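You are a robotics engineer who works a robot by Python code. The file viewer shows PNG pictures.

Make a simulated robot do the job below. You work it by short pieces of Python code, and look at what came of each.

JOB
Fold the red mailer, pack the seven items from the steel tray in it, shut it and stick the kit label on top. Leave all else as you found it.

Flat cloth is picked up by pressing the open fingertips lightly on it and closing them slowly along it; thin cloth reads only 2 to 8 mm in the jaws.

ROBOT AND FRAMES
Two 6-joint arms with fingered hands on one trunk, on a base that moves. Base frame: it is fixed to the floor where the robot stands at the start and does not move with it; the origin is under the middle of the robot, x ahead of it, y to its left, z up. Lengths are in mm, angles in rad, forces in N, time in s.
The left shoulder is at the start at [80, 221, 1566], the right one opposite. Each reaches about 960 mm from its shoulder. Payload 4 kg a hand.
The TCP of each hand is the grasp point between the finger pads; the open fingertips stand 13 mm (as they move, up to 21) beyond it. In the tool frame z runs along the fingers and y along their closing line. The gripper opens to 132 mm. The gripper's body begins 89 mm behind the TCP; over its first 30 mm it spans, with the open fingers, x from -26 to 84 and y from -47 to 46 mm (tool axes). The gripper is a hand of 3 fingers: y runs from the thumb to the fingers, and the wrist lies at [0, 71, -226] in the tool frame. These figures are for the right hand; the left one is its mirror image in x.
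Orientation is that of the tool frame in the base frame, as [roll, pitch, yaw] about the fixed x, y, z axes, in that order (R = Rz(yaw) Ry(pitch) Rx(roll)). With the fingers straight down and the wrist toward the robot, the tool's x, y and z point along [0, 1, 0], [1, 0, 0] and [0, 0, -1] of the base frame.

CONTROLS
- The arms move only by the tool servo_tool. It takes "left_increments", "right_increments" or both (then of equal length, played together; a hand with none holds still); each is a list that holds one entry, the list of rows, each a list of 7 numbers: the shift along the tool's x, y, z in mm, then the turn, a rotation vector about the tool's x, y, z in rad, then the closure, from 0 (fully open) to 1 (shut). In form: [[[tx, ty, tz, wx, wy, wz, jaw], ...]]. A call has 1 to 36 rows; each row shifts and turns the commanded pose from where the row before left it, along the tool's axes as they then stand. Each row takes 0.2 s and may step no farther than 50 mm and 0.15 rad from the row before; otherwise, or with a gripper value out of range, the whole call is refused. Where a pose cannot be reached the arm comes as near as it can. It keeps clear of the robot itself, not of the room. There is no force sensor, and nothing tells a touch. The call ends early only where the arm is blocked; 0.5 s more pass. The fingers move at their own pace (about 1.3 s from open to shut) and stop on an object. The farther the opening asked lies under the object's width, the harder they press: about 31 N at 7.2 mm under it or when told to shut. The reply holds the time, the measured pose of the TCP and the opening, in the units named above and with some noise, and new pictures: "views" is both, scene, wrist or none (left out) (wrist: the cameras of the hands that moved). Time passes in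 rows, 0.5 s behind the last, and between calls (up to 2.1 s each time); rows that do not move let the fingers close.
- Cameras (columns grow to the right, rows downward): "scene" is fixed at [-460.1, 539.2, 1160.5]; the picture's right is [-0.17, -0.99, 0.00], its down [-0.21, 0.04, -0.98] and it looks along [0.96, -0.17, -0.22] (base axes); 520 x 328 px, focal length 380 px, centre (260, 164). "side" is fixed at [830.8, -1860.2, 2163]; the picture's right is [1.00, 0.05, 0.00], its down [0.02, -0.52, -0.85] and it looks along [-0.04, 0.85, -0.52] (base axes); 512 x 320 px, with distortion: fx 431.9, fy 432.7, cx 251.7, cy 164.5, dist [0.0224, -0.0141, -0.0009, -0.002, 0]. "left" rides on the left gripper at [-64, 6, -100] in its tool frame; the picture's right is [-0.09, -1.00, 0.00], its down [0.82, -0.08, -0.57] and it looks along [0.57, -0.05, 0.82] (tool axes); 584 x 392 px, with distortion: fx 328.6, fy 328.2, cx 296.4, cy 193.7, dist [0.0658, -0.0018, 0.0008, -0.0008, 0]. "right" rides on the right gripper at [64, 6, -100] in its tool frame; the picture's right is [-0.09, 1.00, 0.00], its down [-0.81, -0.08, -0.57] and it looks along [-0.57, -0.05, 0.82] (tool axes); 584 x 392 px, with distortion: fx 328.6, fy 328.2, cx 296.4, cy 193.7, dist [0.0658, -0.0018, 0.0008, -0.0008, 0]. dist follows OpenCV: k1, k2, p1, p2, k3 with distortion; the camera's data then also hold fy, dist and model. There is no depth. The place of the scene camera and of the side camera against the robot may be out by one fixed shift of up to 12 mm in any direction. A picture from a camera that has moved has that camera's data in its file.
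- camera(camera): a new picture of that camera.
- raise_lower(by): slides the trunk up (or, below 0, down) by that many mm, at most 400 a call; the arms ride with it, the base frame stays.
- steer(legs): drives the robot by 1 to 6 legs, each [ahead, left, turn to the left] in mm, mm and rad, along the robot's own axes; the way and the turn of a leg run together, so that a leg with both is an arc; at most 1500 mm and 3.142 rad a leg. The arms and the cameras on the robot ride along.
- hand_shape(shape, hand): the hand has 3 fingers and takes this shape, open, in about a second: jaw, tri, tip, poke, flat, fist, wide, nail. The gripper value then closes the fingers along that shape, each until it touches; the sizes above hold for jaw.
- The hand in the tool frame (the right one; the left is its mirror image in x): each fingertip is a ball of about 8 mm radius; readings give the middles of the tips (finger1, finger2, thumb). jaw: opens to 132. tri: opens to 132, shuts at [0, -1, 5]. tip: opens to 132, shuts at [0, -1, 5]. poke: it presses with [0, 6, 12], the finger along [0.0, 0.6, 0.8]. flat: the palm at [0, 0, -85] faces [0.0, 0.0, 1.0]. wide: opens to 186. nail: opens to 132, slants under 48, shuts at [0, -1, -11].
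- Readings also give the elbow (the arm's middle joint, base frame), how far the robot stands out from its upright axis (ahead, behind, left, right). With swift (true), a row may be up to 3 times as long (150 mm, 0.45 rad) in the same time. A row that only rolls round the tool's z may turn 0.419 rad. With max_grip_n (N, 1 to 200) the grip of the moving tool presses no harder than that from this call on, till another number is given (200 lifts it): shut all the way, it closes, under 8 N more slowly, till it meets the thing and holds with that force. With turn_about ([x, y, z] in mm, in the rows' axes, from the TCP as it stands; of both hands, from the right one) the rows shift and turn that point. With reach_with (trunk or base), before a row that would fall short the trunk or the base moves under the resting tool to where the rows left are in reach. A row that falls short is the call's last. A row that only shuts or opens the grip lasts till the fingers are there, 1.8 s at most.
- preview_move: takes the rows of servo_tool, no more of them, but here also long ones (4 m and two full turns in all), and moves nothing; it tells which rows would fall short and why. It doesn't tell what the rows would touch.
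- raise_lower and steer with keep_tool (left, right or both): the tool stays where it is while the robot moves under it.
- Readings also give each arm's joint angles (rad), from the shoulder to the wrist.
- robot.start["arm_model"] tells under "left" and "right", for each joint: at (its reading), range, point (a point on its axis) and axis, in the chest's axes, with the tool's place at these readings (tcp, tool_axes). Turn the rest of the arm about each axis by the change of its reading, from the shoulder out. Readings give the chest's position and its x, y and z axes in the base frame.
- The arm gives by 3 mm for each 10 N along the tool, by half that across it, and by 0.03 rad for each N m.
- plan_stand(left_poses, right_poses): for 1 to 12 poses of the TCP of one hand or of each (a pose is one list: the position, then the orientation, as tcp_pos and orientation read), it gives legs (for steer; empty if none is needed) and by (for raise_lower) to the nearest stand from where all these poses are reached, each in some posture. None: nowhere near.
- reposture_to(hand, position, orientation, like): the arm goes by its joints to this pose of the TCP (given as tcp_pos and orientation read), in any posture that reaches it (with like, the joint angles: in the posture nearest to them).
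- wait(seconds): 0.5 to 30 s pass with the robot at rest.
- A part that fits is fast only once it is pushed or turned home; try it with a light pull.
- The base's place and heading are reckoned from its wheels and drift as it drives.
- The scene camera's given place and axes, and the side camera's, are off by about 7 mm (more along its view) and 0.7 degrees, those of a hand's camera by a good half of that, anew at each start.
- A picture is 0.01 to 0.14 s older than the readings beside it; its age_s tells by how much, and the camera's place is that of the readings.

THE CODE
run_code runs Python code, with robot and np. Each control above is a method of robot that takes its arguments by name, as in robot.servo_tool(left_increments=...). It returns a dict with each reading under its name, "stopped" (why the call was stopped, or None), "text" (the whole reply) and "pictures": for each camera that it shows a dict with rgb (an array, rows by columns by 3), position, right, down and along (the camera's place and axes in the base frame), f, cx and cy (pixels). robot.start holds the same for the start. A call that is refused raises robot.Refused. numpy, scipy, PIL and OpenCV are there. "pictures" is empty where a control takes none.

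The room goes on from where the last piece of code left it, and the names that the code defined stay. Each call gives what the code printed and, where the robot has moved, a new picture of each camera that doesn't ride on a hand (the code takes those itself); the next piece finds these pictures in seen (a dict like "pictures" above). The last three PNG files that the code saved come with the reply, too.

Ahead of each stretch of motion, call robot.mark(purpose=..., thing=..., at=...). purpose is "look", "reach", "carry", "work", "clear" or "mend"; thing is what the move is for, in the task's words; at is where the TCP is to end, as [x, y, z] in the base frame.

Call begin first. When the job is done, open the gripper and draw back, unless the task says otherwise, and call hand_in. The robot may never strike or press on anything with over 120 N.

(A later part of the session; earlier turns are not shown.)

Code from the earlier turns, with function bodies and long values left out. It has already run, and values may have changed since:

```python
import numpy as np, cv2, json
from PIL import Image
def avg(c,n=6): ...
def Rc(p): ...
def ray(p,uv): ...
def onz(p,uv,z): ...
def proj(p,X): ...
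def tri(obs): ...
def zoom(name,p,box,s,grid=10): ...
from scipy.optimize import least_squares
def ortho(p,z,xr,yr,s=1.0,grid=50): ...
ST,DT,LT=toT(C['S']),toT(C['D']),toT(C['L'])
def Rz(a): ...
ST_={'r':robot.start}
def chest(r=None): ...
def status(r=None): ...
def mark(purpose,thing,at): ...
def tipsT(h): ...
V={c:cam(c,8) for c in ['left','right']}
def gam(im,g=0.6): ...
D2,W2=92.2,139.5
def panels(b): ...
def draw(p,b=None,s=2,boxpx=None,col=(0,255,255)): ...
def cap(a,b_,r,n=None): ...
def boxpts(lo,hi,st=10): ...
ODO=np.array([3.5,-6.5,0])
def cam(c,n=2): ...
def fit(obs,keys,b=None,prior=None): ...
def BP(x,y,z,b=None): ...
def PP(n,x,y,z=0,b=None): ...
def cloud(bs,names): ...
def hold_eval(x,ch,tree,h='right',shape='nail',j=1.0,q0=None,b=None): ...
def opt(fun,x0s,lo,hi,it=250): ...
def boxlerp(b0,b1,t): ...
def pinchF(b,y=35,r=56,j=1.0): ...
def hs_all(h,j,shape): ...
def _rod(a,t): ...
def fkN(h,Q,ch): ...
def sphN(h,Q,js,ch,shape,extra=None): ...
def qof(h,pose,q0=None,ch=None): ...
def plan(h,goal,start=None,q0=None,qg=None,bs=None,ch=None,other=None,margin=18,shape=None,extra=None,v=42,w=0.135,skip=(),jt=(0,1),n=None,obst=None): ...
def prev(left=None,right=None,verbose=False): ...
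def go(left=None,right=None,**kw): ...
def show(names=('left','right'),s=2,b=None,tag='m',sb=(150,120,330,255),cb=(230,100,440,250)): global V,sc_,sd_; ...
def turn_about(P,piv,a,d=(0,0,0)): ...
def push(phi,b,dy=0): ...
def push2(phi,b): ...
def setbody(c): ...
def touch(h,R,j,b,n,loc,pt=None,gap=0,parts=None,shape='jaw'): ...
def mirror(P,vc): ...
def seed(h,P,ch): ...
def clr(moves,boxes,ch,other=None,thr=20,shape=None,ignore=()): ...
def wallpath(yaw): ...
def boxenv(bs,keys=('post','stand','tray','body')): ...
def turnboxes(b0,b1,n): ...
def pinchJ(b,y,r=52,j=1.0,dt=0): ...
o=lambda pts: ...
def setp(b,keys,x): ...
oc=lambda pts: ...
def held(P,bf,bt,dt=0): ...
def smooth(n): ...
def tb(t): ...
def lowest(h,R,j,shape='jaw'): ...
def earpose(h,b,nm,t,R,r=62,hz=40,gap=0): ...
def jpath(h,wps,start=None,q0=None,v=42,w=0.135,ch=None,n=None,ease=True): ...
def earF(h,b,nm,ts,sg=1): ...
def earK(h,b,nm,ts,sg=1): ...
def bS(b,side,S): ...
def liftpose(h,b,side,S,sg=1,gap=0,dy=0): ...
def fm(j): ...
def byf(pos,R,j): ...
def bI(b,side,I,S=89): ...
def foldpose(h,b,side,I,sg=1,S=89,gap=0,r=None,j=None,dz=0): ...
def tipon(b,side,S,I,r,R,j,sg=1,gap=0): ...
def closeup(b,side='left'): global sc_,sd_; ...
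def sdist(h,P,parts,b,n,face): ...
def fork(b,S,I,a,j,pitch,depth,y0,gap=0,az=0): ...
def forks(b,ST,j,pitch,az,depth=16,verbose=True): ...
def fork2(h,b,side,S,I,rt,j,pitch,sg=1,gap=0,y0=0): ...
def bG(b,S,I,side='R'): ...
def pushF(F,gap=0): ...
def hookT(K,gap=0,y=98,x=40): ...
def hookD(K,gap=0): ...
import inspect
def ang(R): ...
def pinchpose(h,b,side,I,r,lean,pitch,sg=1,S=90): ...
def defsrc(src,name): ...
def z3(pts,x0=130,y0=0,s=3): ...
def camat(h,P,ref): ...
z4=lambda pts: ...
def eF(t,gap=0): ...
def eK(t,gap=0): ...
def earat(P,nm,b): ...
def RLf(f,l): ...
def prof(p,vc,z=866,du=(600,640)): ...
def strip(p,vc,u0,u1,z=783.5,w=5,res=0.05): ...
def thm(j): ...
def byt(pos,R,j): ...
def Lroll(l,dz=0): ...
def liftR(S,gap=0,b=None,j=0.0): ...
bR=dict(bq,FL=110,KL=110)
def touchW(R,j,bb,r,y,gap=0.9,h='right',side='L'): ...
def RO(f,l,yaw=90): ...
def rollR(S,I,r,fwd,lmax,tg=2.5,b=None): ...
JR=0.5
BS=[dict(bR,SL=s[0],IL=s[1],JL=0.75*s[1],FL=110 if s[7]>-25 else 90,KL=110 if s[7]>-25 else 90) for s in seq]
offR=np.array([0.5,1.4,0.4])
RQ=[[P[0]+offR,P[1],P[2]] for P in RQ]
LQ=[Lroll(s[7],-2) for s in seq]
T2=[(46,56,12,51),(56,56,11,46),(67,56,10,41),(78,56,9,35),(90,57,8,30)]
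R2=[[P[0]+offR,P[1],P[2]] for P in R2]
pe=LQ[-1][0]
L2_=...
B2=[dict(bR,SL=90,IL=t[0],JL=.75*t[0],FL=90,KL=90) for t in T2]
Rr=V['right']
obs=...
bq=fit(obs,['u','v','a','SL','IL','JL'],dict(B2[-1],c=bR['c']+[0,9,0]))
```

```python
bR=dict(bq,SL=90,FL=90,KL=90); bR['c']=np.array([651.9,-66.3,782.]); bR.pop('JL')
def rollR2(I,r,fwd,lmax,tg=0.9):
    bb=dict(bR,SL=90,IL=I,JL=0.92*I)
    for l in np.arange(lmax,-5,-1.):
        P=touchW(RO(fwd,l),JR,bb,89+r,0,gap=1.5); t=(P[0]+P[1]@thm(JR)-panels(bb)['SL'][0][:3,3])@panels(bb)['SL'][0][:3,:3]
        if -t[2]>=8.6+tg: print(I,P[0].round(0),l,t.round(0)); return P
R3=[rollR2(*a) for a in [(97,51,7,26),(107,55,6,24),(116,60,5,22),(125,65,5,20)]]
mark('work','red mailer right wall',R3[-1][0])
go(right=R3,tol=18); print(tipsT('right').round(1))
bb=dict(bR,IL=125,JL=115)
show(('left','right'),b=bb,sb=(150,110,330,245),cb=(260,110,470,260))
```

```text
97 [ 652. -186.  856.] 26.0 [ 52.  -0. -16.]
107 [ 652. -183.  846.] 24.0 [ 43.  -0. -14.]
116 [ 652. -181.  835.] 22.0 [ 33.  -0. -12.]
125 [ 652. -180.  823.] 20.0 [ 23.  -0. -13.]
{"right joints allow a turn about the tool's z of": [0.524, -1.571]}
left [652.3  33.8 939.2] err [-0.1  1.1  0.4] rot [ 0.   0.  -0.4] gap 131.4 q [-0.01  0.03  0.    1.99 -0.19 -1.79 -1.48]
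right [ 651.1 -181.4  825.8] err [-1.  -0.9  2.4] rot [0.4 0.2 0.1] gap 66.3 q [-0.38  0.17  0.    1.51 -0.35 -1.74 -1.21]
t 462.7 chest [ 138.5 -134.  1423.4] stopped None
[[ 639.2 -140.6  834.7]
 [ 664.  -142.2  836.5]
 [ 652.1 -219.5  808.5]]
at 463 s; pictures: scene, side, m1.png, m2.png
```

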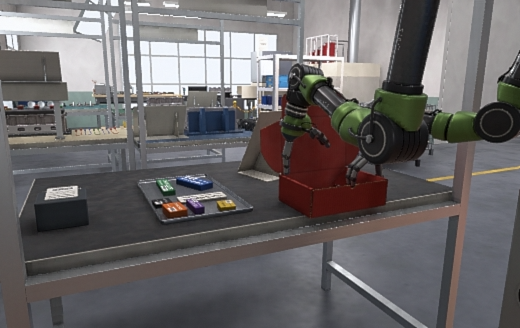

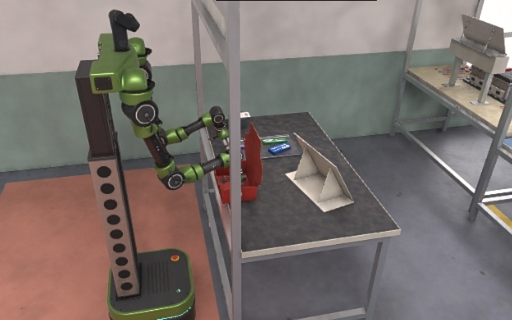

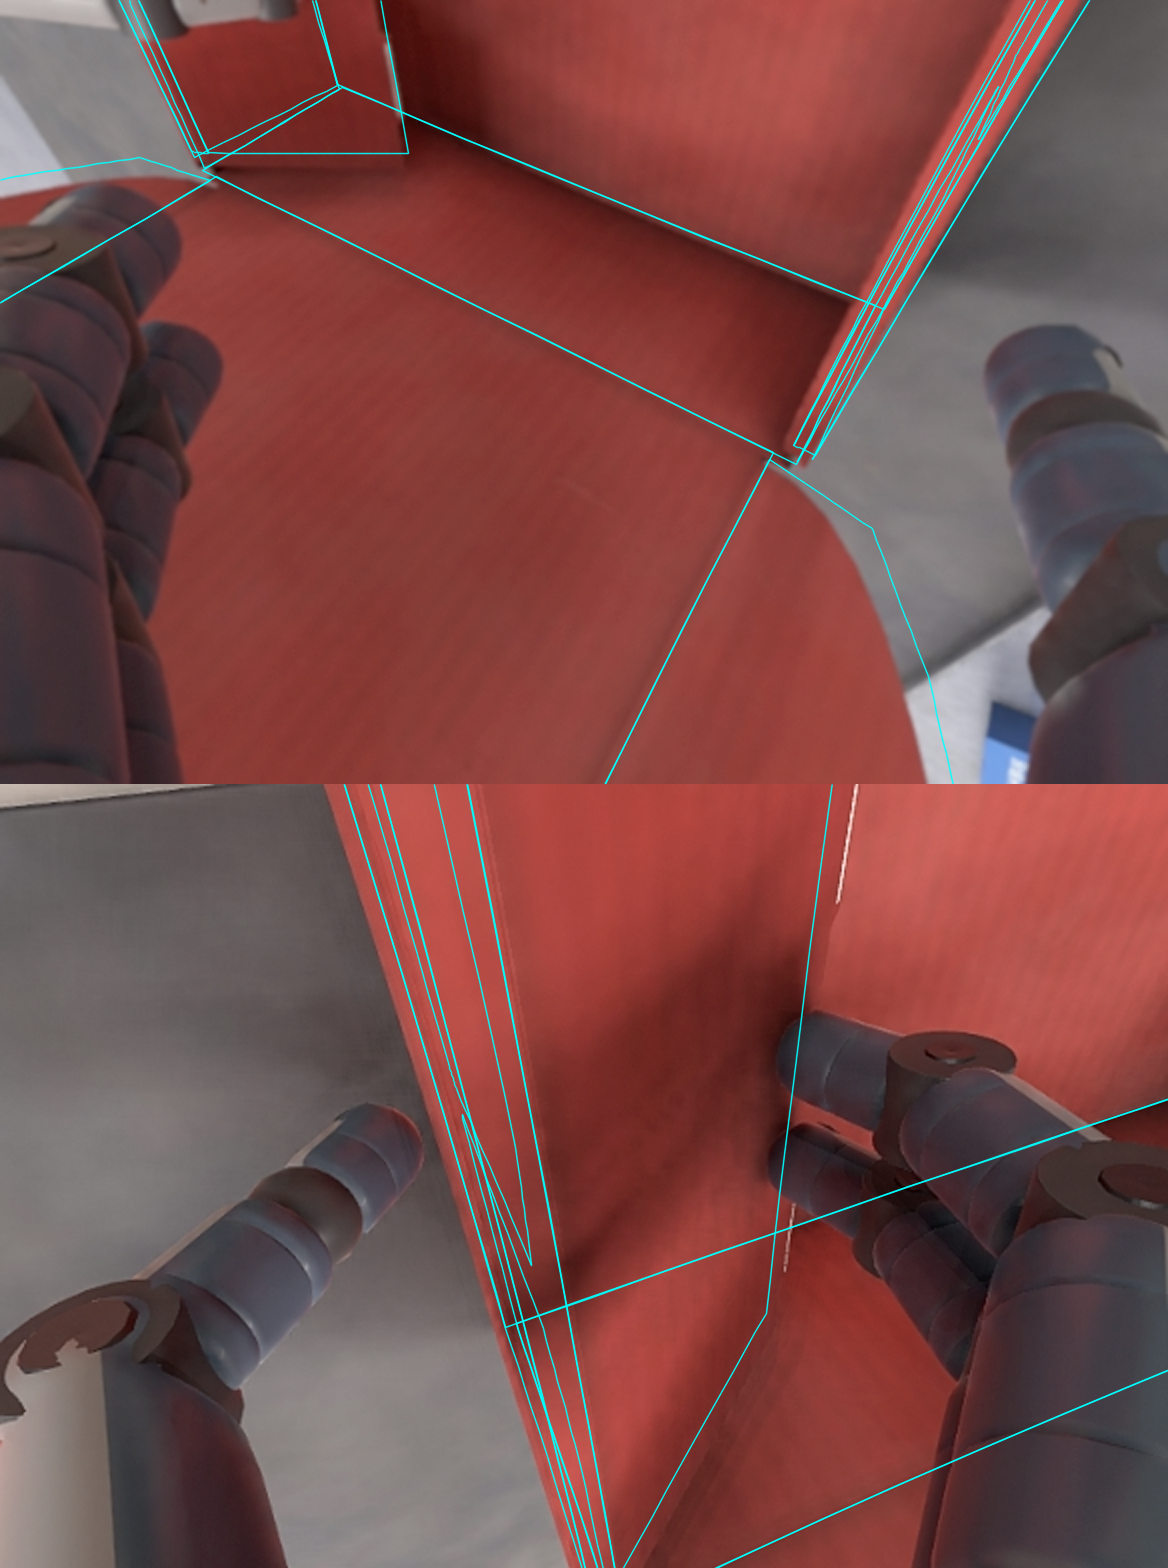

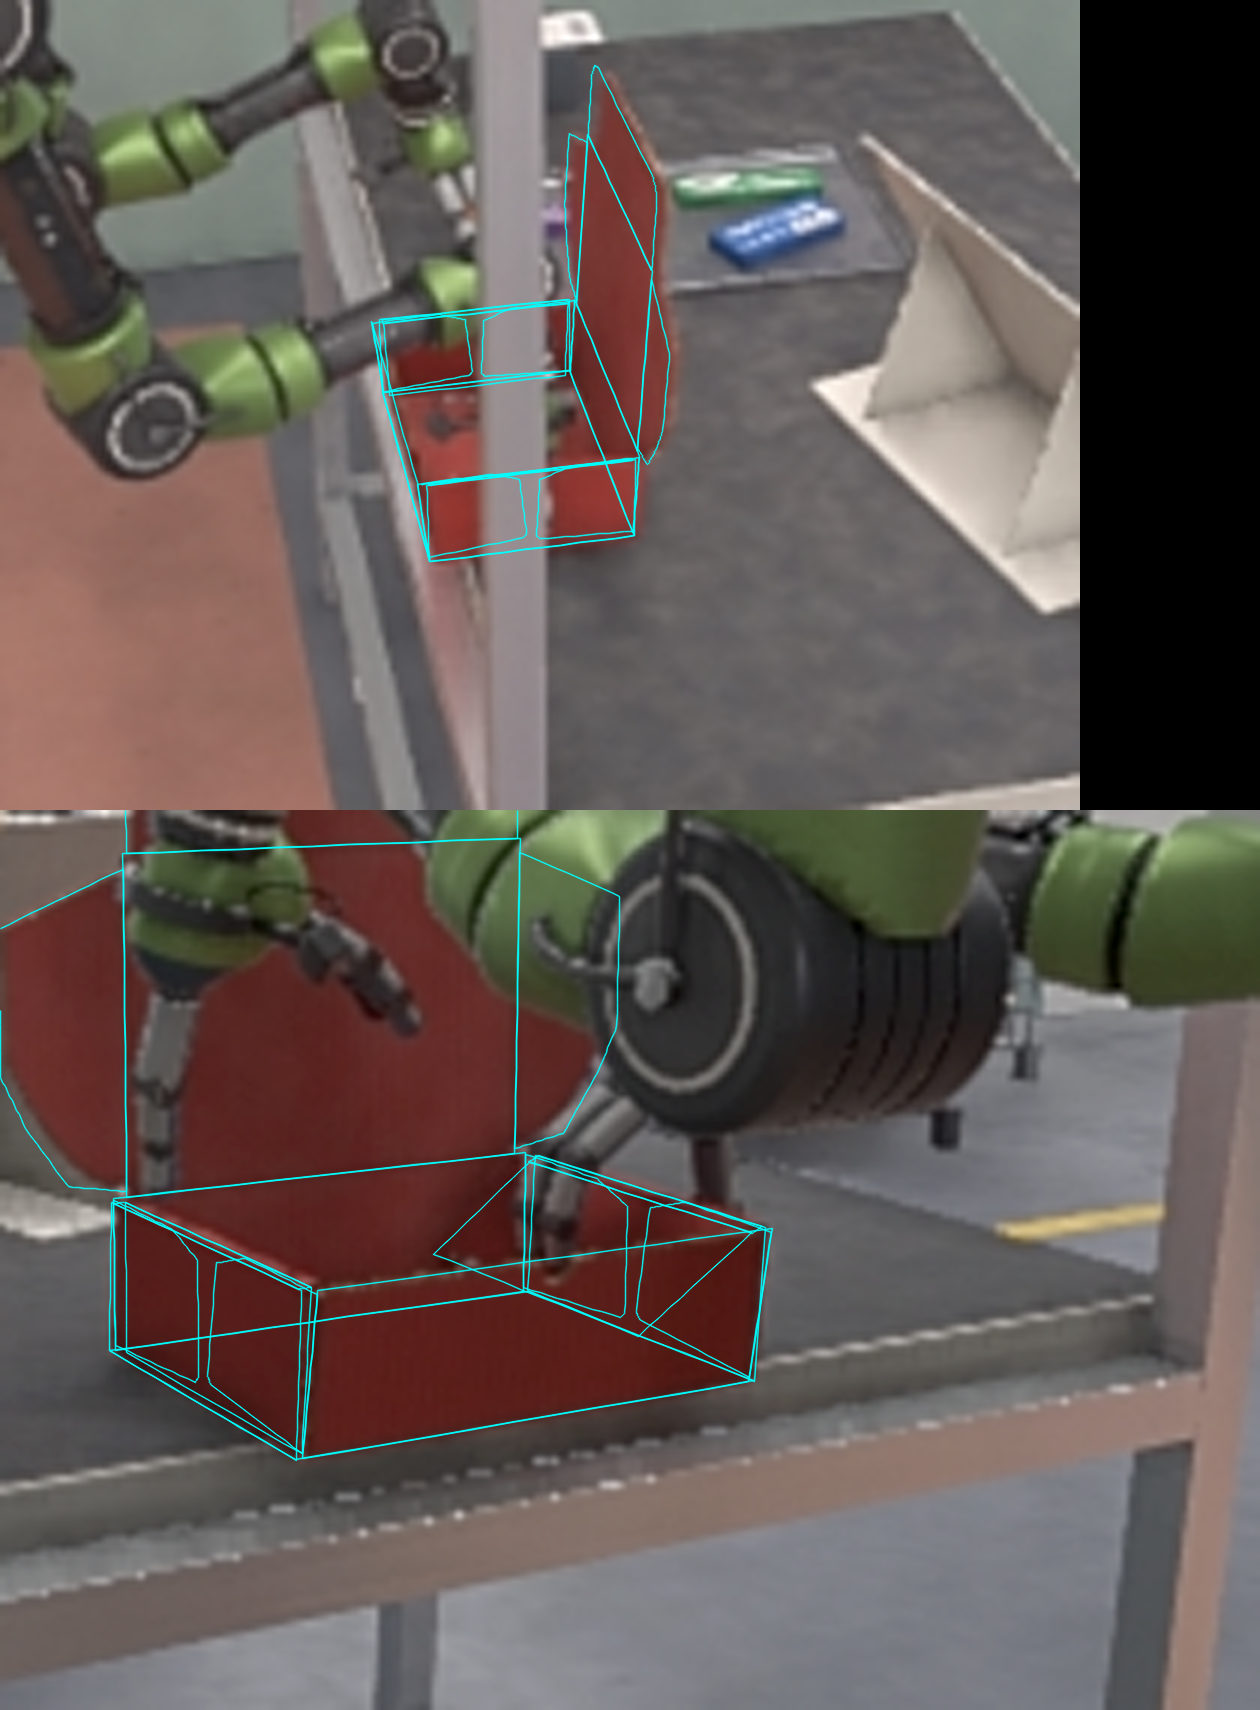

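```python
PQ=[pinchpose('right',bR,'L',I,r,l,5,sg=-1) for I,r,l in [(134,67,-16),(147,66,-11),(160,64,-6),(172,62,-2),(180,61,0)]]
for P in PQ: print(P[0].round(1),round(P[2],2))
offR=np.array([1.0,0.9,-1.5])
Q=[[P[0]+offR,P[1],j] for P,j in zip(PQ,[0.6,0.72,0.84,0.95,1.0])]
mark('work','red mailer right wall',Q[-1][0])
go(right=Q+[Q[-1]]*2,tol=18); print(tipsT('right').round(1))
show(('left','right'),b=dict(bR,IL=180,JL=90),sb=(150,110,330,245),cb=(260,110,470,260))
```

```text
[ 652.1 -181.2  821.4] 0.58
[ 652.1 -186.1  814.7] 0.67
[ 652.2 -192.2  810.7] 0.78
[ 652.2 -198.2  808.7] 0.87
[ 652.2 -202.3  808. ] 0.94
{"right joints allow a turn about the tool's z of": [0.349, -1.745]}
left [652.5  33.9 939. ] err [0.1 1.2 0.2] rot [ 0.   0.  -0.4] gap 131.4 q [-0.01  0.03  0.    1.99 -0.19 -1.79 -1.48]
right [ 654.2 -200.   805.3] err [ 0.9  1.4 -1.2] rot [ 0.2 -0.3  0.3] gap 35.1 q [-0.5   0.25  0.    1.32 -0.66 -1.81 -1.13]
t 464.6 chest [ 137.6 -133.8 1424. ] stopped None
[[ 642.  -174.4  799.7]
 [ 666.7 -175.4  801.4]
 [ 654.1 -221.5  802.2]]
at 465 s; pictures: scene, side, m1.png, m2.png
```

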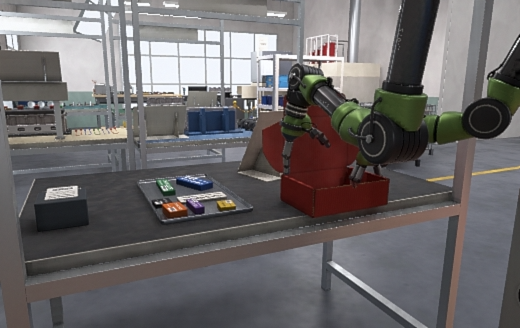

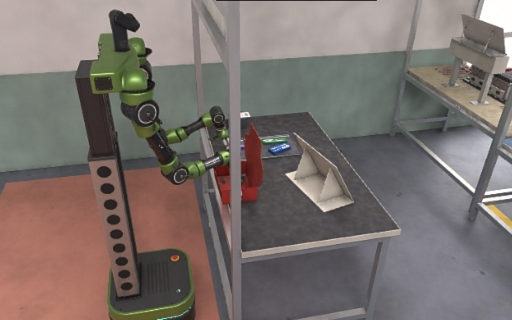

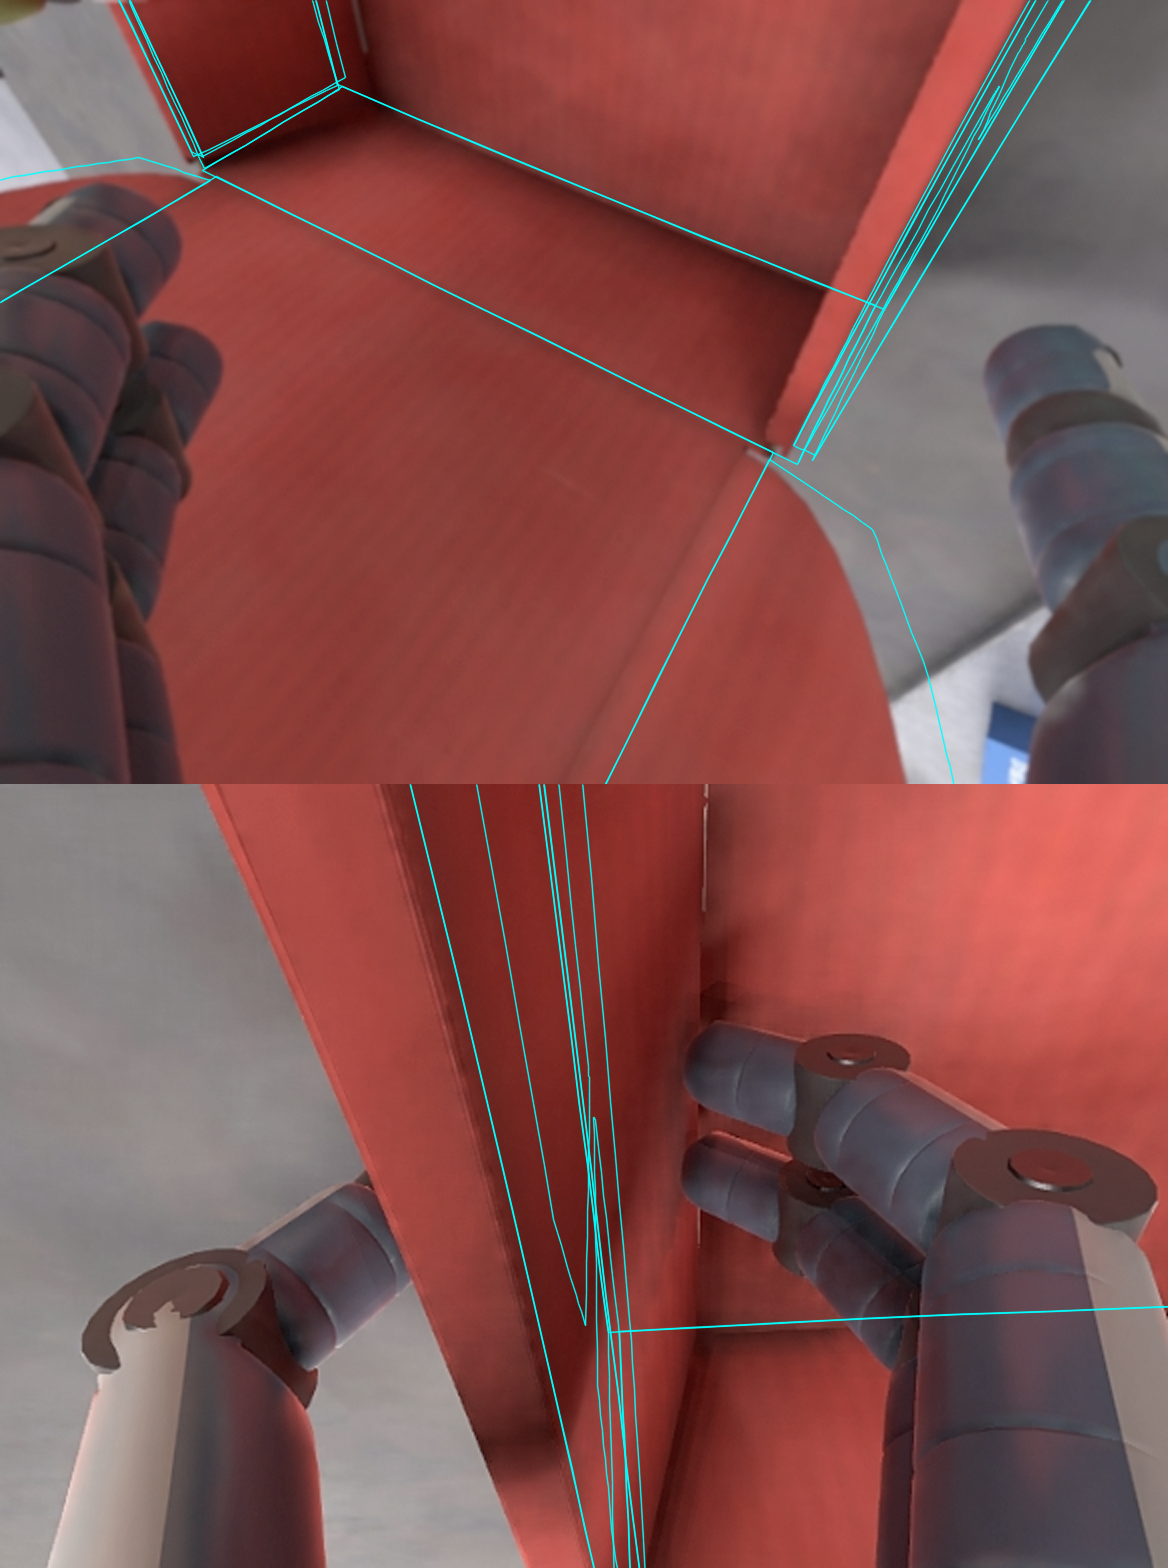

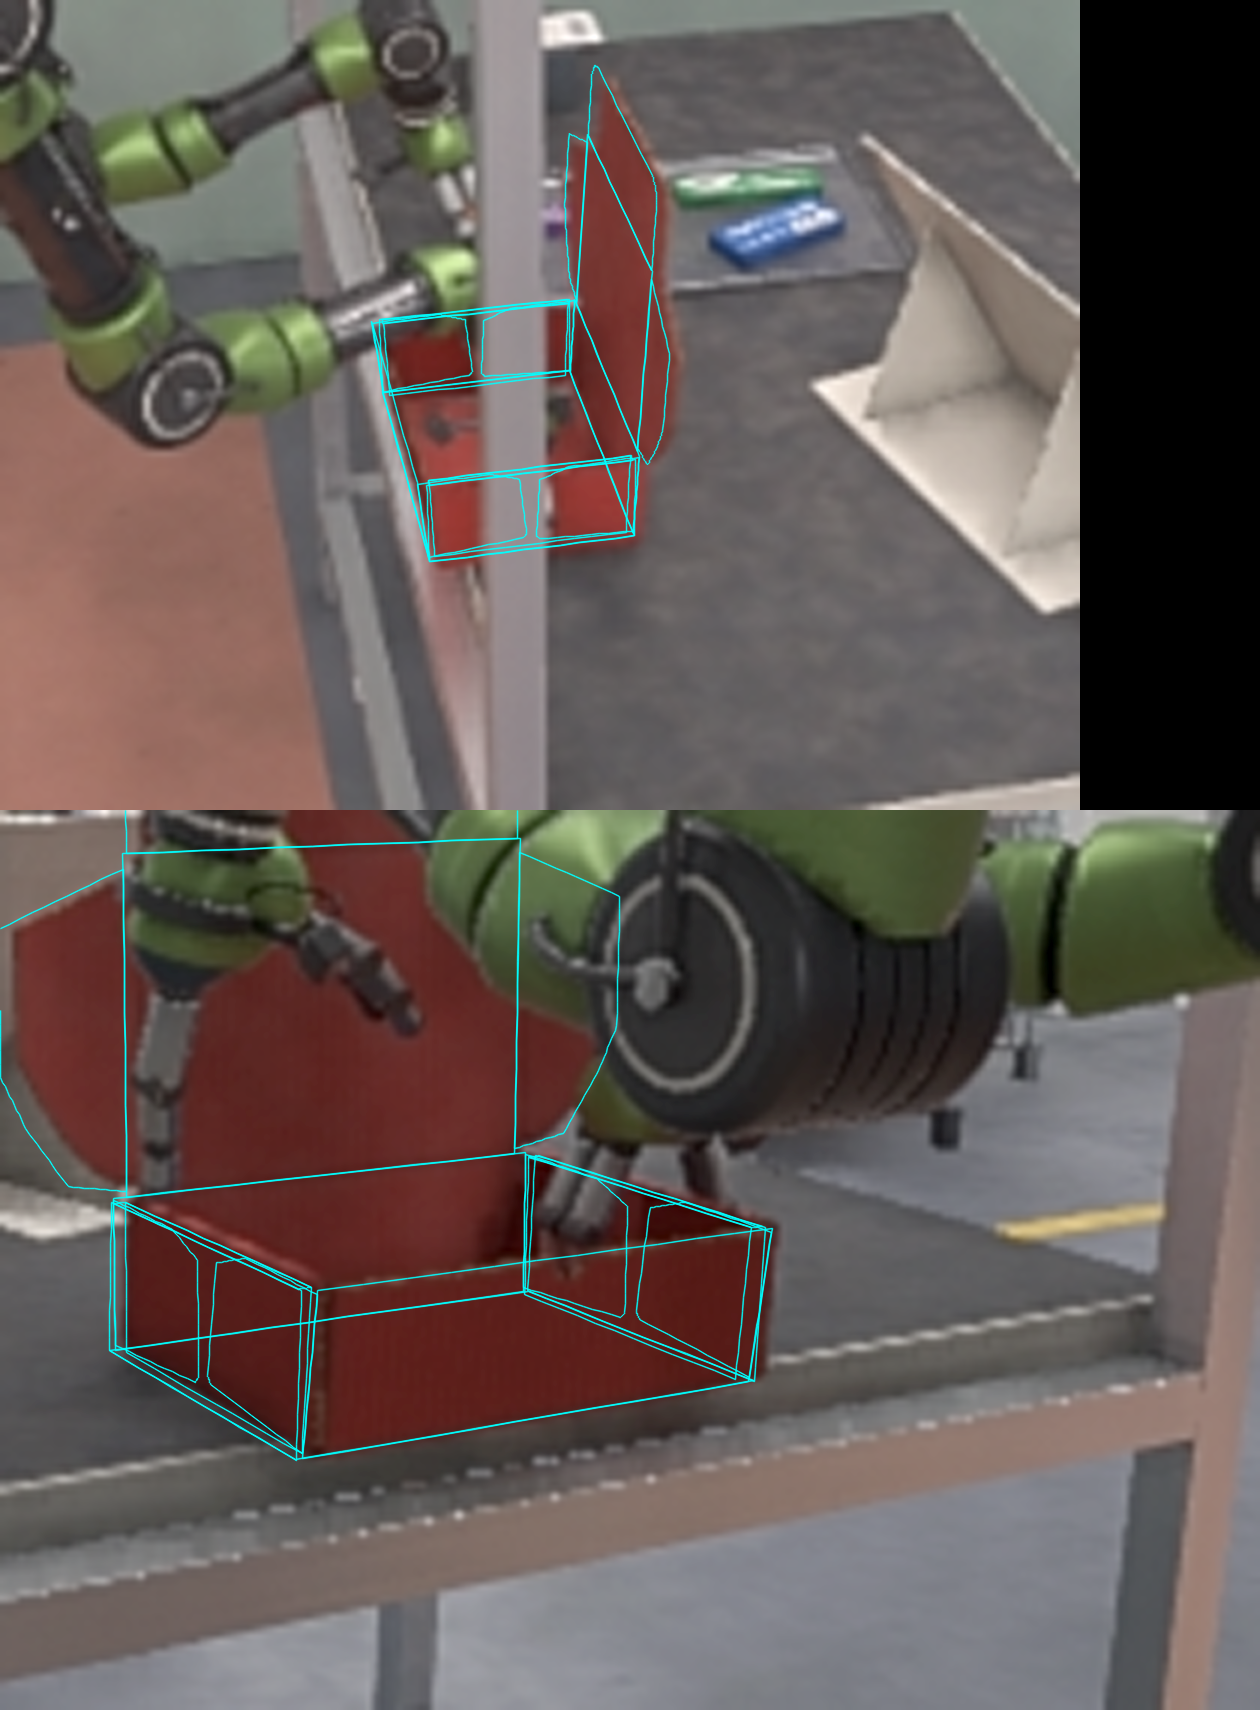

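```python
for k in range(4):
    r=robot.wait(seconds=3); ST_['r']=r; print(r['time_s'],r['right_finger_gap'],r['right_fingertips'])
    if r['right_finger_gap']<16: break
```

```text
467.9 14.9 [[11.6, 12.6, 2.3], [-12.0, 12.1, 2.8], [0.1, -8.6, -0.5]]
at 468 s; pictures: scene, side
```

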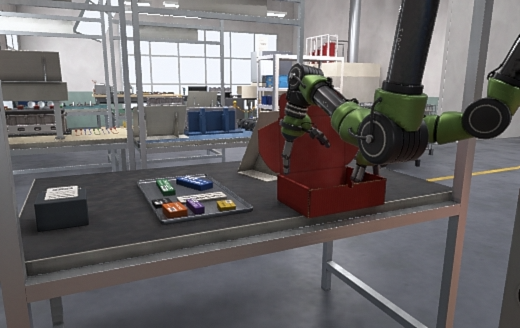

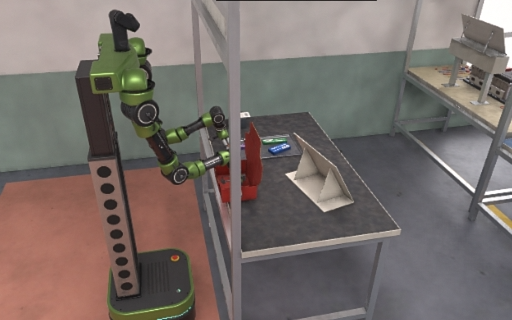

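```python
status(); Rr=cam('right',3); Image.fromarray(gam(zoom(None,Rr,(0,0,584,392),2,0),0.8)).save('z3.png')
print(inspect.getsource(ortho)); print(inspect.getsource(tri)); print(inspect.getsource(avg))
SCh=cam('scene',10); SDh=cam('side',10)
Image.fromarray(gam(zoom(None,SCh,(125,165,265,230),10,10),0.8)).save('z1.png')
Image.fromarray(gam(zoom(None,SDh,(215,105,310,165),12,10),0.8)).save('z2.png')
for nm in ('LT','ST','DT'):
    p=globals()[nm]; print(nm,p['position'].round(0),p['rgb'].shape)
```

```text
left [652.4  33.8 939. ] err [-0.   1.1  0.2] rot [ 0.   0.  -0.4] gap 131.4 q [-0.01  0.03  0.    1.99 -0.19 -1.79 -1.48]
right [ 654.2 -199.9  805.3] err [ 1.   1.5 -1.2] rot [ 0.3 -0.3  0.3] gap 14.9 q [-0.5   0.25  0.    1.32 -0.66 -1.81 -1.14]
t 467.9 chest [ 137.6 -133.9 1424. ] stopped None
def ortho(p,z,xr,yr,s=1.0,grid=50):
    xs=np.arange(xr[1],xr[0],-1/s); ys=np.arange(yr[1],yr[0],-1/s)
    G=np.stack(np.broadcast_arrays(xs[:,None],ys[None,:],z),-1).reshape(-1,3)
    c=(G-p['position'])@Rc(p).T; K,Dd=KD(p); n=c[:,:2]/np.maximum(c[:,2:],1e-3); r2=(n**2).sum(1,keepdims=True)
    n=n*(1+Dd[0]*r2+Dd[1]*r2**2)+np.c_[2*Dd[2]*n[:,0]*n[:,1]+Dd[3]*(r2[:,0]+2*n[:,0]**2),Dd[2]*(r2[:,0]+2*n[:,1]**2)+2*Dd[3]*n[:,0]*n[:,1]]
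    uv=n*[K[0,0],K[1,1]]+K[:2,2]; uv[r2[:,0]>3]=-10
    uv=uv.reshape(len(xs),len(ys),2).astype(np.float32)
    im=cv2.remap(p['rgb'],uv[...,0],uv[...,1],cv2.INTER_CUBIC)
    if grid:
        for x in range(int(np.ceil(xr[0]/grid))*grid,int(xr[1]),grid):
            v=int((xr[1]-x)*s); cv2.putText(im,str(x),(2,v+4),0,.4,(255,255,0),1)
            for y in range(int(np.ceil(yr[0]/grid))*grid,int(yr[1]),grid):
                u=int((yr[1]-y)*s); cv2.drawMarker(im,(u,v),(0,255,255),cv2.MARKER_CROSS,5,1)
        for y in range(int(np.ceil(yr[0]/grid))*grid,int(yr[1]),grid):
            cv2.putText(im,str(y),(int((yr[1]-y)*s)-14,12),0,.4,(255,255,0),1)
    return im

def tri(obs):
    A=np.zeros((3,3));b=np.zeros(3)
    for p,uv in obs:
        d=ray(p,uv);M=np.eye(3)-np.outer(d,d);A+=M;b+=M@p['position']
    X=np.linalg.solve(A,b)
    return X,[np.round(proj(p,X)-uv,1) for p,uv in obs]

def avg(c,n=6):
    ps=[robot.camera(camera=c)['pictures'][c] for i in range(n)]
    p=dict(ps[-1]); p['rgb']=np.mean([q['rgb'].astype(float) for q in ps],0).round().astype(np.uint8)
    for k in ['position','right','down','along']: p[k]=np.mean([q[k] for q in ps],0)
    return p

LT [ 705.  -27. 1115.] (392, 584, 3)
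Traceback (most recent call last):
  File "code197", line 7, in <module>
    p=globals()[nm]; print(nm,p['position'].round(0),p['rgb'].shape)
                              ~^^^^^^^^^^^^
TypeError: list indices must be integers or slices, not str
at 468 s; pictures: z3.png, z1.png, z2.png
```

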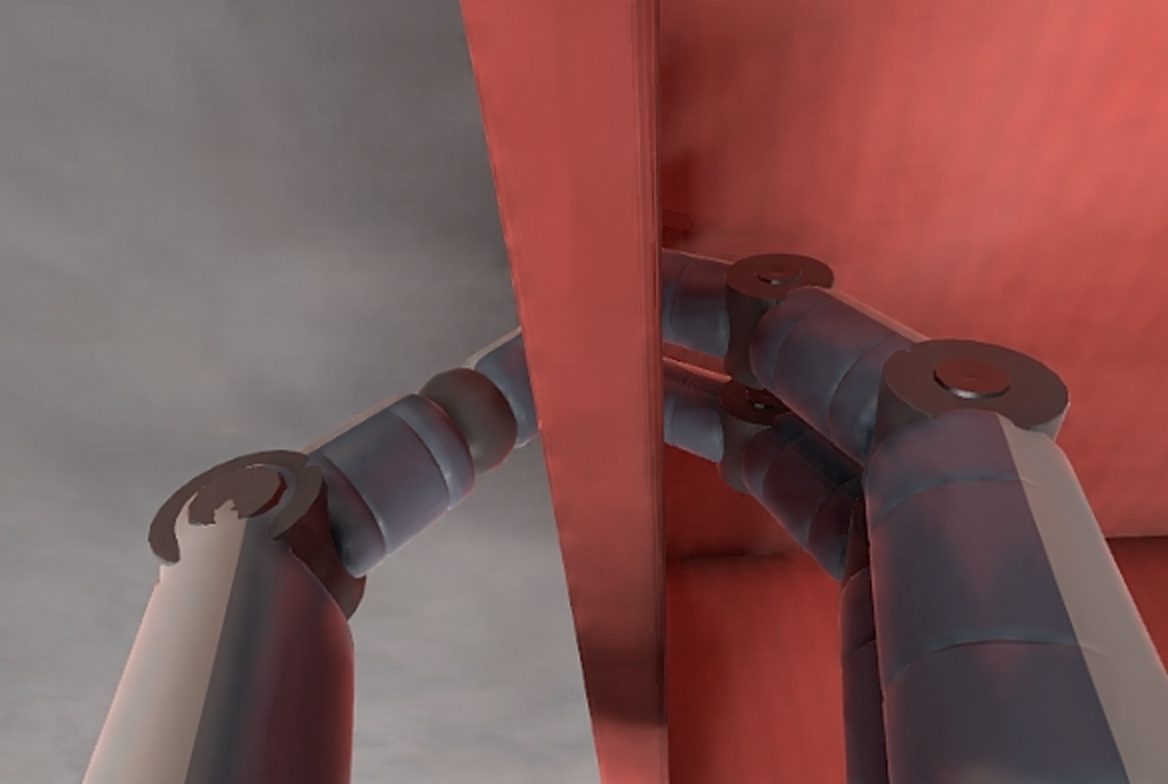

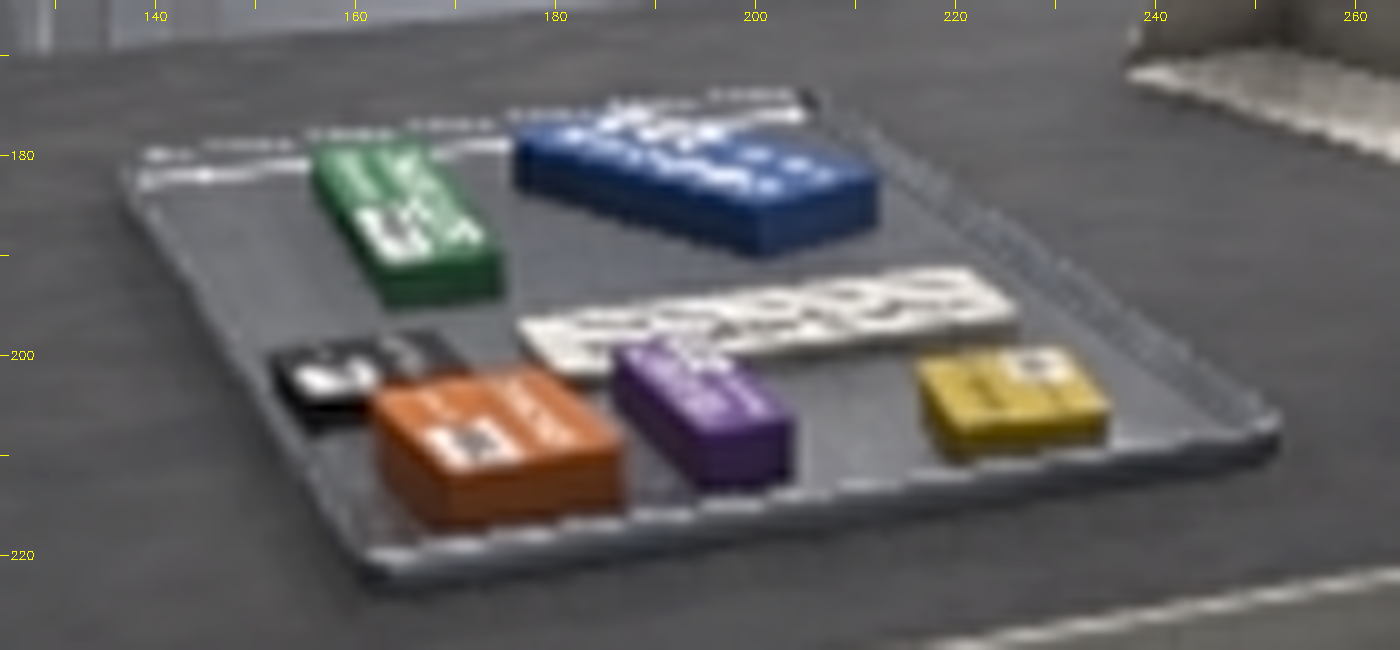

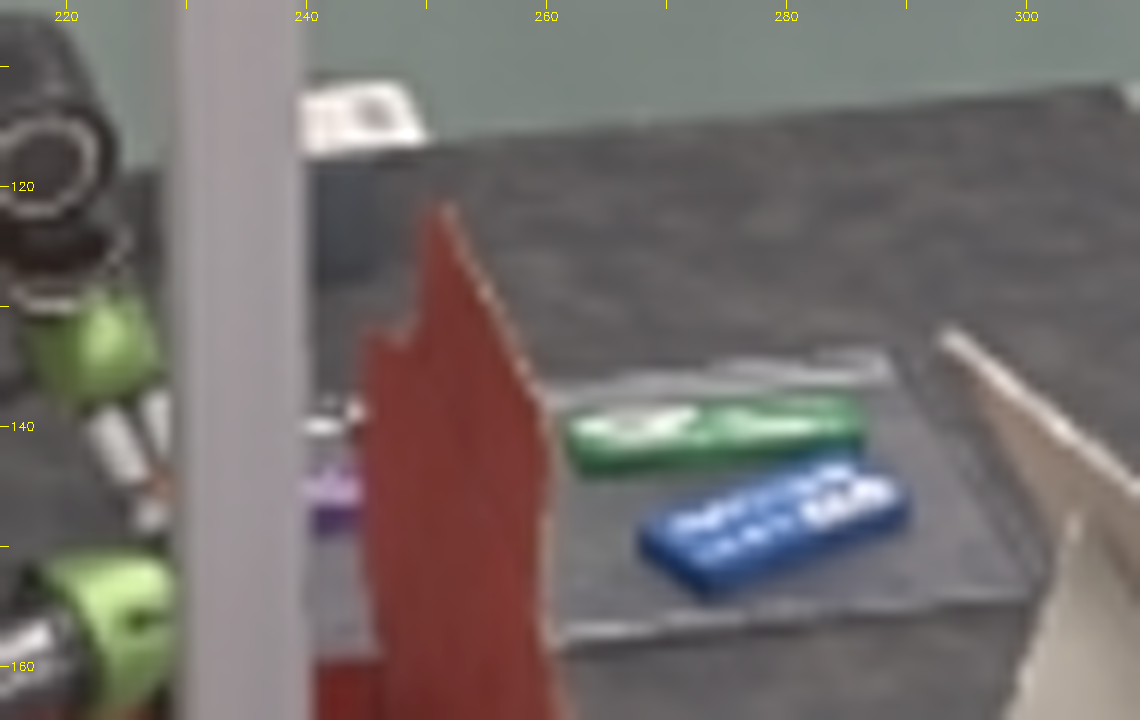

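```python
ZT=782.0
def cub(it):
    u,v,a,l,w,h=it[:6]; z0=it[6] if len(it)>6 else ZT
    return np.array([[u,v,z0]])+np.array([[sx*l/2,sy*w/2,sz*h] for sz in (1,0) for sx,sy in ((-1,1),(-1,-1),(1,-1),(1,1))])@Rz(a).T
def drawit(p,its,s=2,bx=None,im=None):
    H_,W_=p['rgb'].shape[:2]; bx=bx or (0,0,W_,H_); im=gam(zoom(None,p,bx,s,0),0.8) if im is None else im
    for n,it in its.items():
        C=cub(it)
        for a,b_ in [(0,1),(1,2),(2,3),(3,0),(0,4),(1,5),(2,6),(3,7),(4,5),(5,6),(6,7),(7,4)]:
            X_=np.linspace(C[a],C[b_],6); c=(X_-p['position'])@Rc(p).T
            if (c[:,2]<15).any() or (np.linalg.norm(c[:,:2],axis=1)>1.5*c[:,2]).any(): continue
            uv=((proj(p,X_)+.5-bx[:2])*s).astype(int)
            for i in range(5): cv2.line(im,tuple(uv[i].tolist()),tuple(uv[i+1].tolist()),(0,255,255) if b_<4 else (255,255,0),1,cv2.LINE_AA)
    return im
def fitit(it0,obs,free=(0,1,2,3,4,5),pw=0.02):
    x0=np.array(it0,float); fr=list(free)
    def f(x):
        it=x0.copy(); it[fr]=x; C=cub(it); r=[]
        for p,k,px,w in obs:
            if np.isscalar(k): r+=list((proj(p,C[k:k+1])[0]-px)*w)
            else:
                d=ray(p,np.array(px)); nn=np.cross(C[k[0]]-p['position'],C[k[1]]-p['position']); r.append(nn@d/np.linalg.norm(nn)*p['f']*w)
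        return np.r_[r,(x-x0[fr])*pw]
    so=least_squares(f,x0[fr]); it=x0.copy(); it[fr]=so.x; print(it.round(1),'rms',np.sqrt(np.mean(so.fun**2)).round(2)); return it
sc=lambda x,y:np.array([x/10+124.5,y/10+164.5]); sdp=lambda x,y:np.array([x/12+214.5,y/12+104.5])
# corners: 0 near-left,1 near-right,2 far-right,3 far-left (top); +4 bottom
OB=dict(green=([1000,400,0,160,40,20],[(0,383,272),(1,500,262),(3,315,152),(2,418,143),(4,386,308),(5,502,298)]),
 blue=([1020,280,25,140,55,20],[(0,760,218),(1,877,183),(3,517,140),(2,625,112),(4,762,258),(5,877,222),(7,517,185)]),
 white=([850,300,0,60,150,7],[(3,517,318),(2,962,266),(1,1020,315),(0,565,372),(5,1018,332),(4,567,388)]),
 black=([820,430,0,55,55,15],[(3,275,352),(2,440,333),(0,305,403),(4,307,435)]),
 orange=([730,420,0,70,55,25],[(3,372,392),(2,535,368),(0,455,478),(1,622,450),(4,457,535),(7,375,450)]),
 purple=([750,340,0,90,28,25],[(3,615,350),(2,700,338),(0,705,435),(1,793,422),(4,707,492),(5,793,480)]),
 yellow=([740,250,0,60,50,17],[(3,917,358),(2,1068,342),(0,953,428),(1,1112,410),(4,955,465),(5,1108,447)]))
EX=dict(green=[(SDh,1,sdp(577,452),1),(SDh,2,sdp(866,425),1),(SDh,0,sdp(562,418),1),(SDh,3,sdp(853,397),1)],blue=[(SDh,0,sdp(641,522),1),(SDh,1,sdp(708,577),1),(SDh,2,sdp(910,500),1),(SDh,3,sdp(842,450),1)])
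IT={n:fitit(x0,[(SCh,k,sc(x,y),1) for k,x,y in ob]+EX.get(n,[])) for n,(x0,ob) in OB.items()}
Image.fromarray(drawit(SCh,IT,10,(125,165,265,230))).save('z1.png')
Image.fromarray(drawit(LT,IT,2)).save('z2.png')
Image.fromarray(gam(zoom(None,SCh,(25,175,105,240),14,10),0.6)).save('z3.png')
```

```text
[1007.8  380.7   -2.2  160.6   37.7   17.9] rms 0.41
[1013.8  275.5   23.9  139.    53.5   20.2] rms 0.5
[863.2 291.2  -0.5  61.4 150.1   5.8] rms 0.15
[847.3 421.8  -0.5  53.8  51.   10.6] rms 0.16
[759.6 403.9   4.   84.1  48.6  17.5] rms 0.2
[767.3 340.7   1.8  89.5  26.3  17.6] rms 0.11
[747.2 250.2  -9.7  67.9  47.1  11.8] rms 0.18
at 468 s; pictures: z1.png, z2.png, z3.png
```

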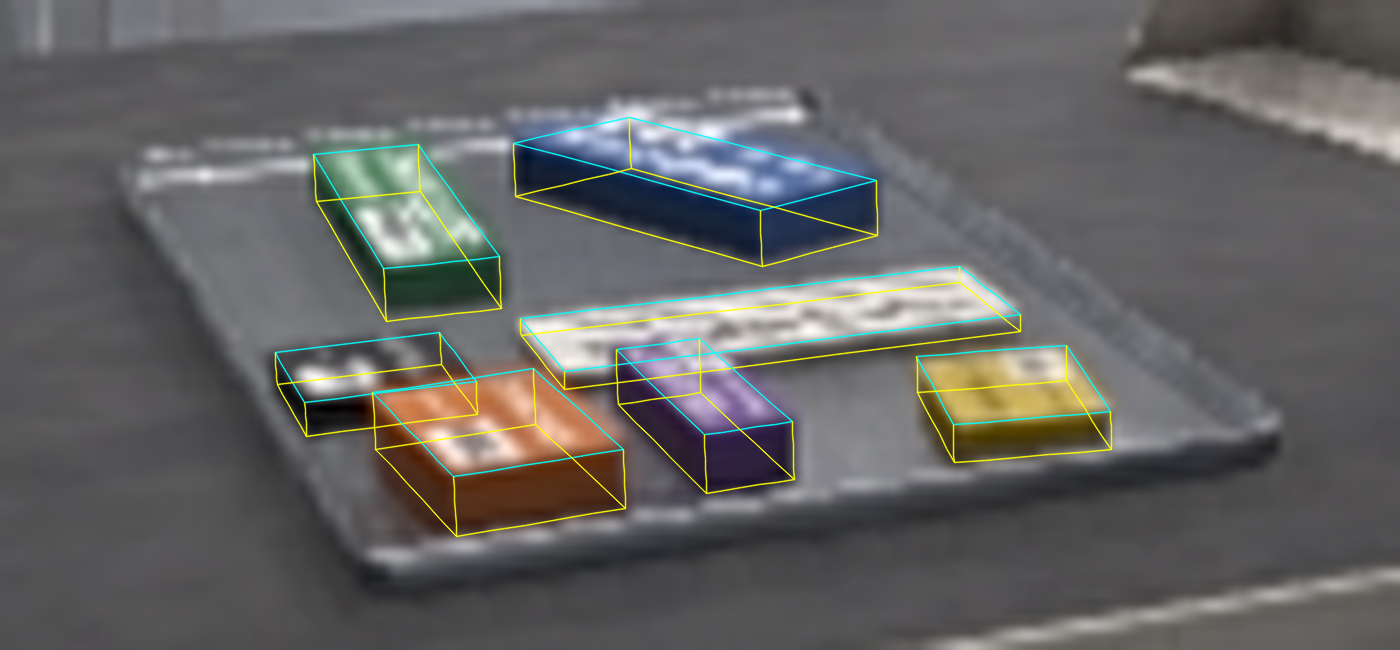

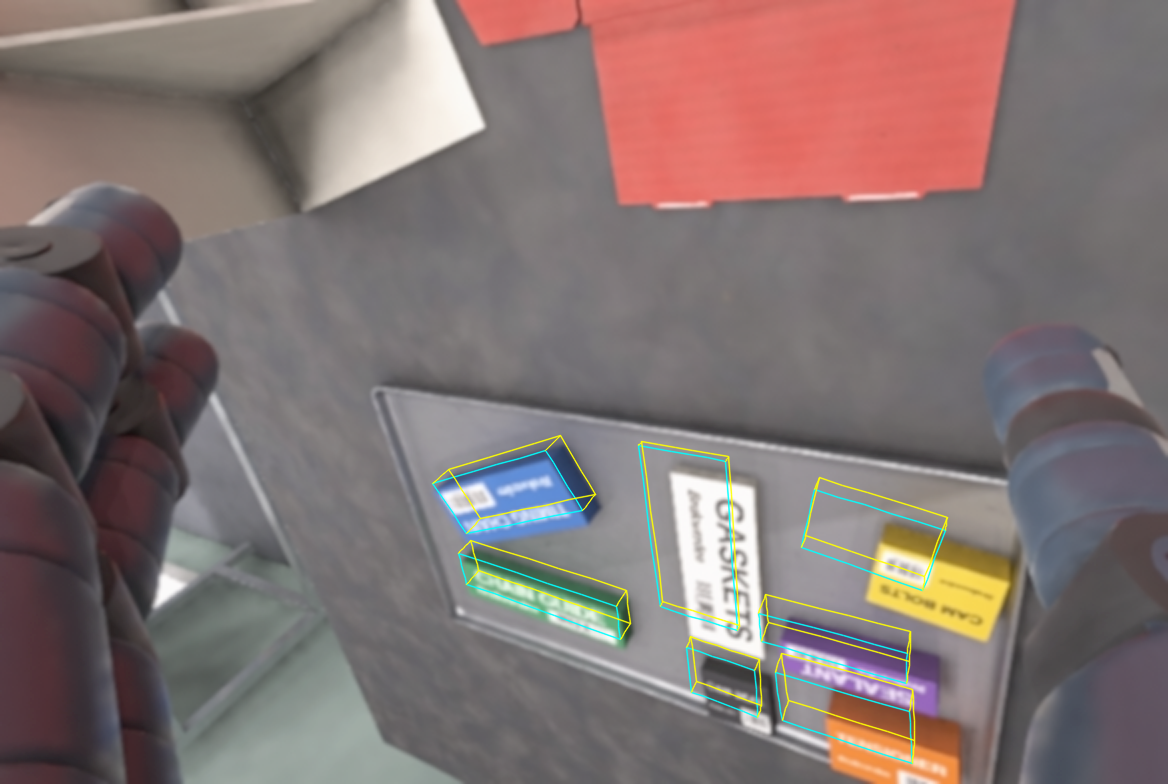

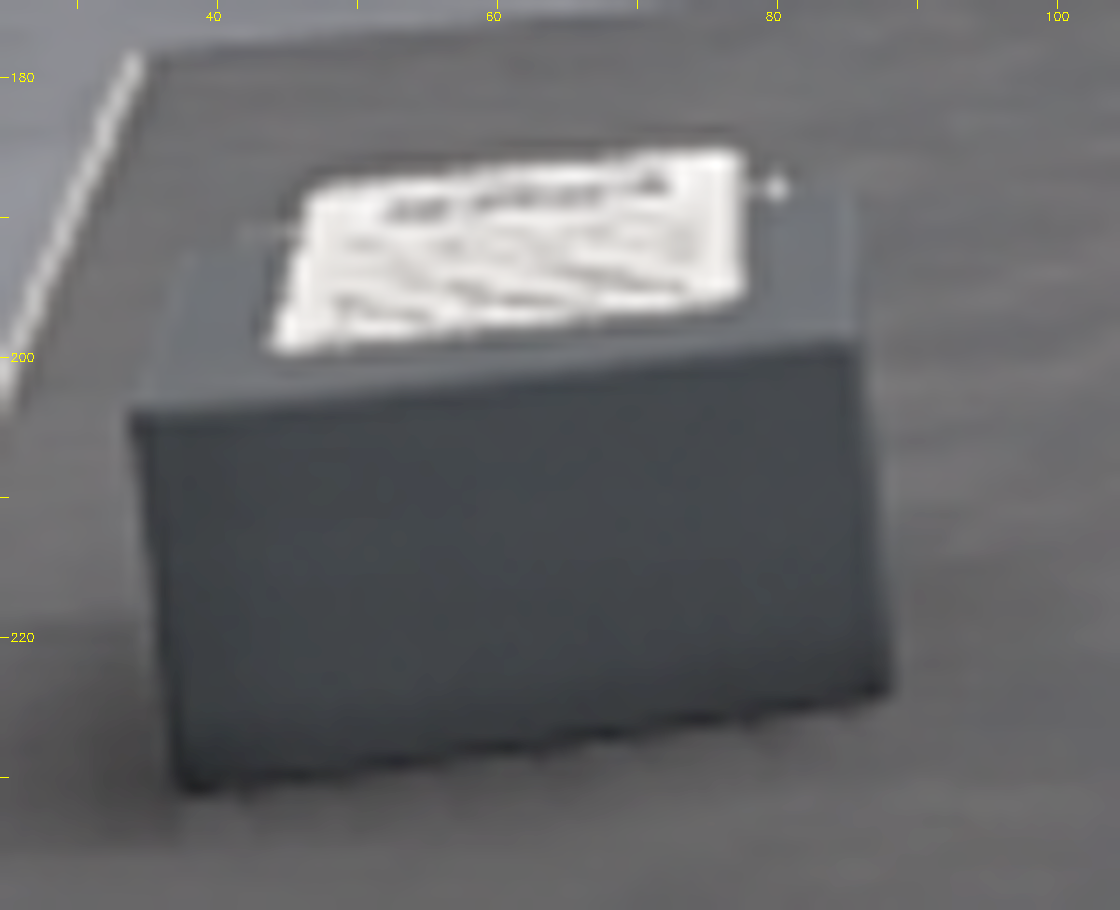

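```python
print(ODO)
h2=lambda x,y:np.array([x/2-.5,y/2-.5])
LO=dict(yellow=[(2,883,541),(1,1010,578),(0,990,641),(3,866,600),(6,889,523)],white=[(2,671,473),(1,754,487),(0,765,657)],purple=[(2,780,645),(1,940,678),(0,935,718),(5,938,650)],orange=[(2,828,718),(1,962,753),(6,833,693)],
 blue=[(2,438,487),(1,548,452),(0,587,523),(3,473,545),(5,565,445),(4,600,505)],green=[(0,625,645),(2,462,560)],black=[(2,703,672),(0,770,735)])
for n,(x0,ob) in OB.items():
    IT[n]=fitit(list(IT[n][:6])+[788],[(SCh,k,sc(x,y),1) for k,x,y in ob]+EX.get(n,[])+[(LT,k,h2(x,y),0.4) for k,x,y in LO[n]],free=range(7))
Image.fromarray(drawit(LT,IT,2)).save('z2.png'); Image.fromarray(drawit(SCh,IT,10,(125,165,265,230))).save('z1.png')
for px in [(160+.3,222.5),(252,207),(137,181),(205,174)]: print('rim',onz(SCh,px,795).round(0))
```

```text
[ 3.5 -6.5  0. ]
[1004.   381.8   -2.2  162.3   37.2   13.7  787.5] rms 0.25
[1007.9  277.5   23.9  138.2   55.7   16.5  787.9] rms 0.47
[838.2 298.7   0.3  55.7 147.1   6.8 789.5] rms 0.25
[831.6 425.6   0.5  47.5  48.7  12.5 786.7] rms 0.41
[725.9 411.1   5.4  76.1  47.2  16.8 794. ] rms 0.29
[749.  346.6   3.   87.   26.7  19.7 787.7] rms 0.56
[711.6 263.5  -7.7  59.4  46.2  13.2 793.3] rms 0.34
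rim [659. 462. 795.]
rim [675. 195. 795.]
rim [1121.  459.  795.]
rim [1124.  199.  795.]
at 468 s; pictures: z2.png, z1.png
```

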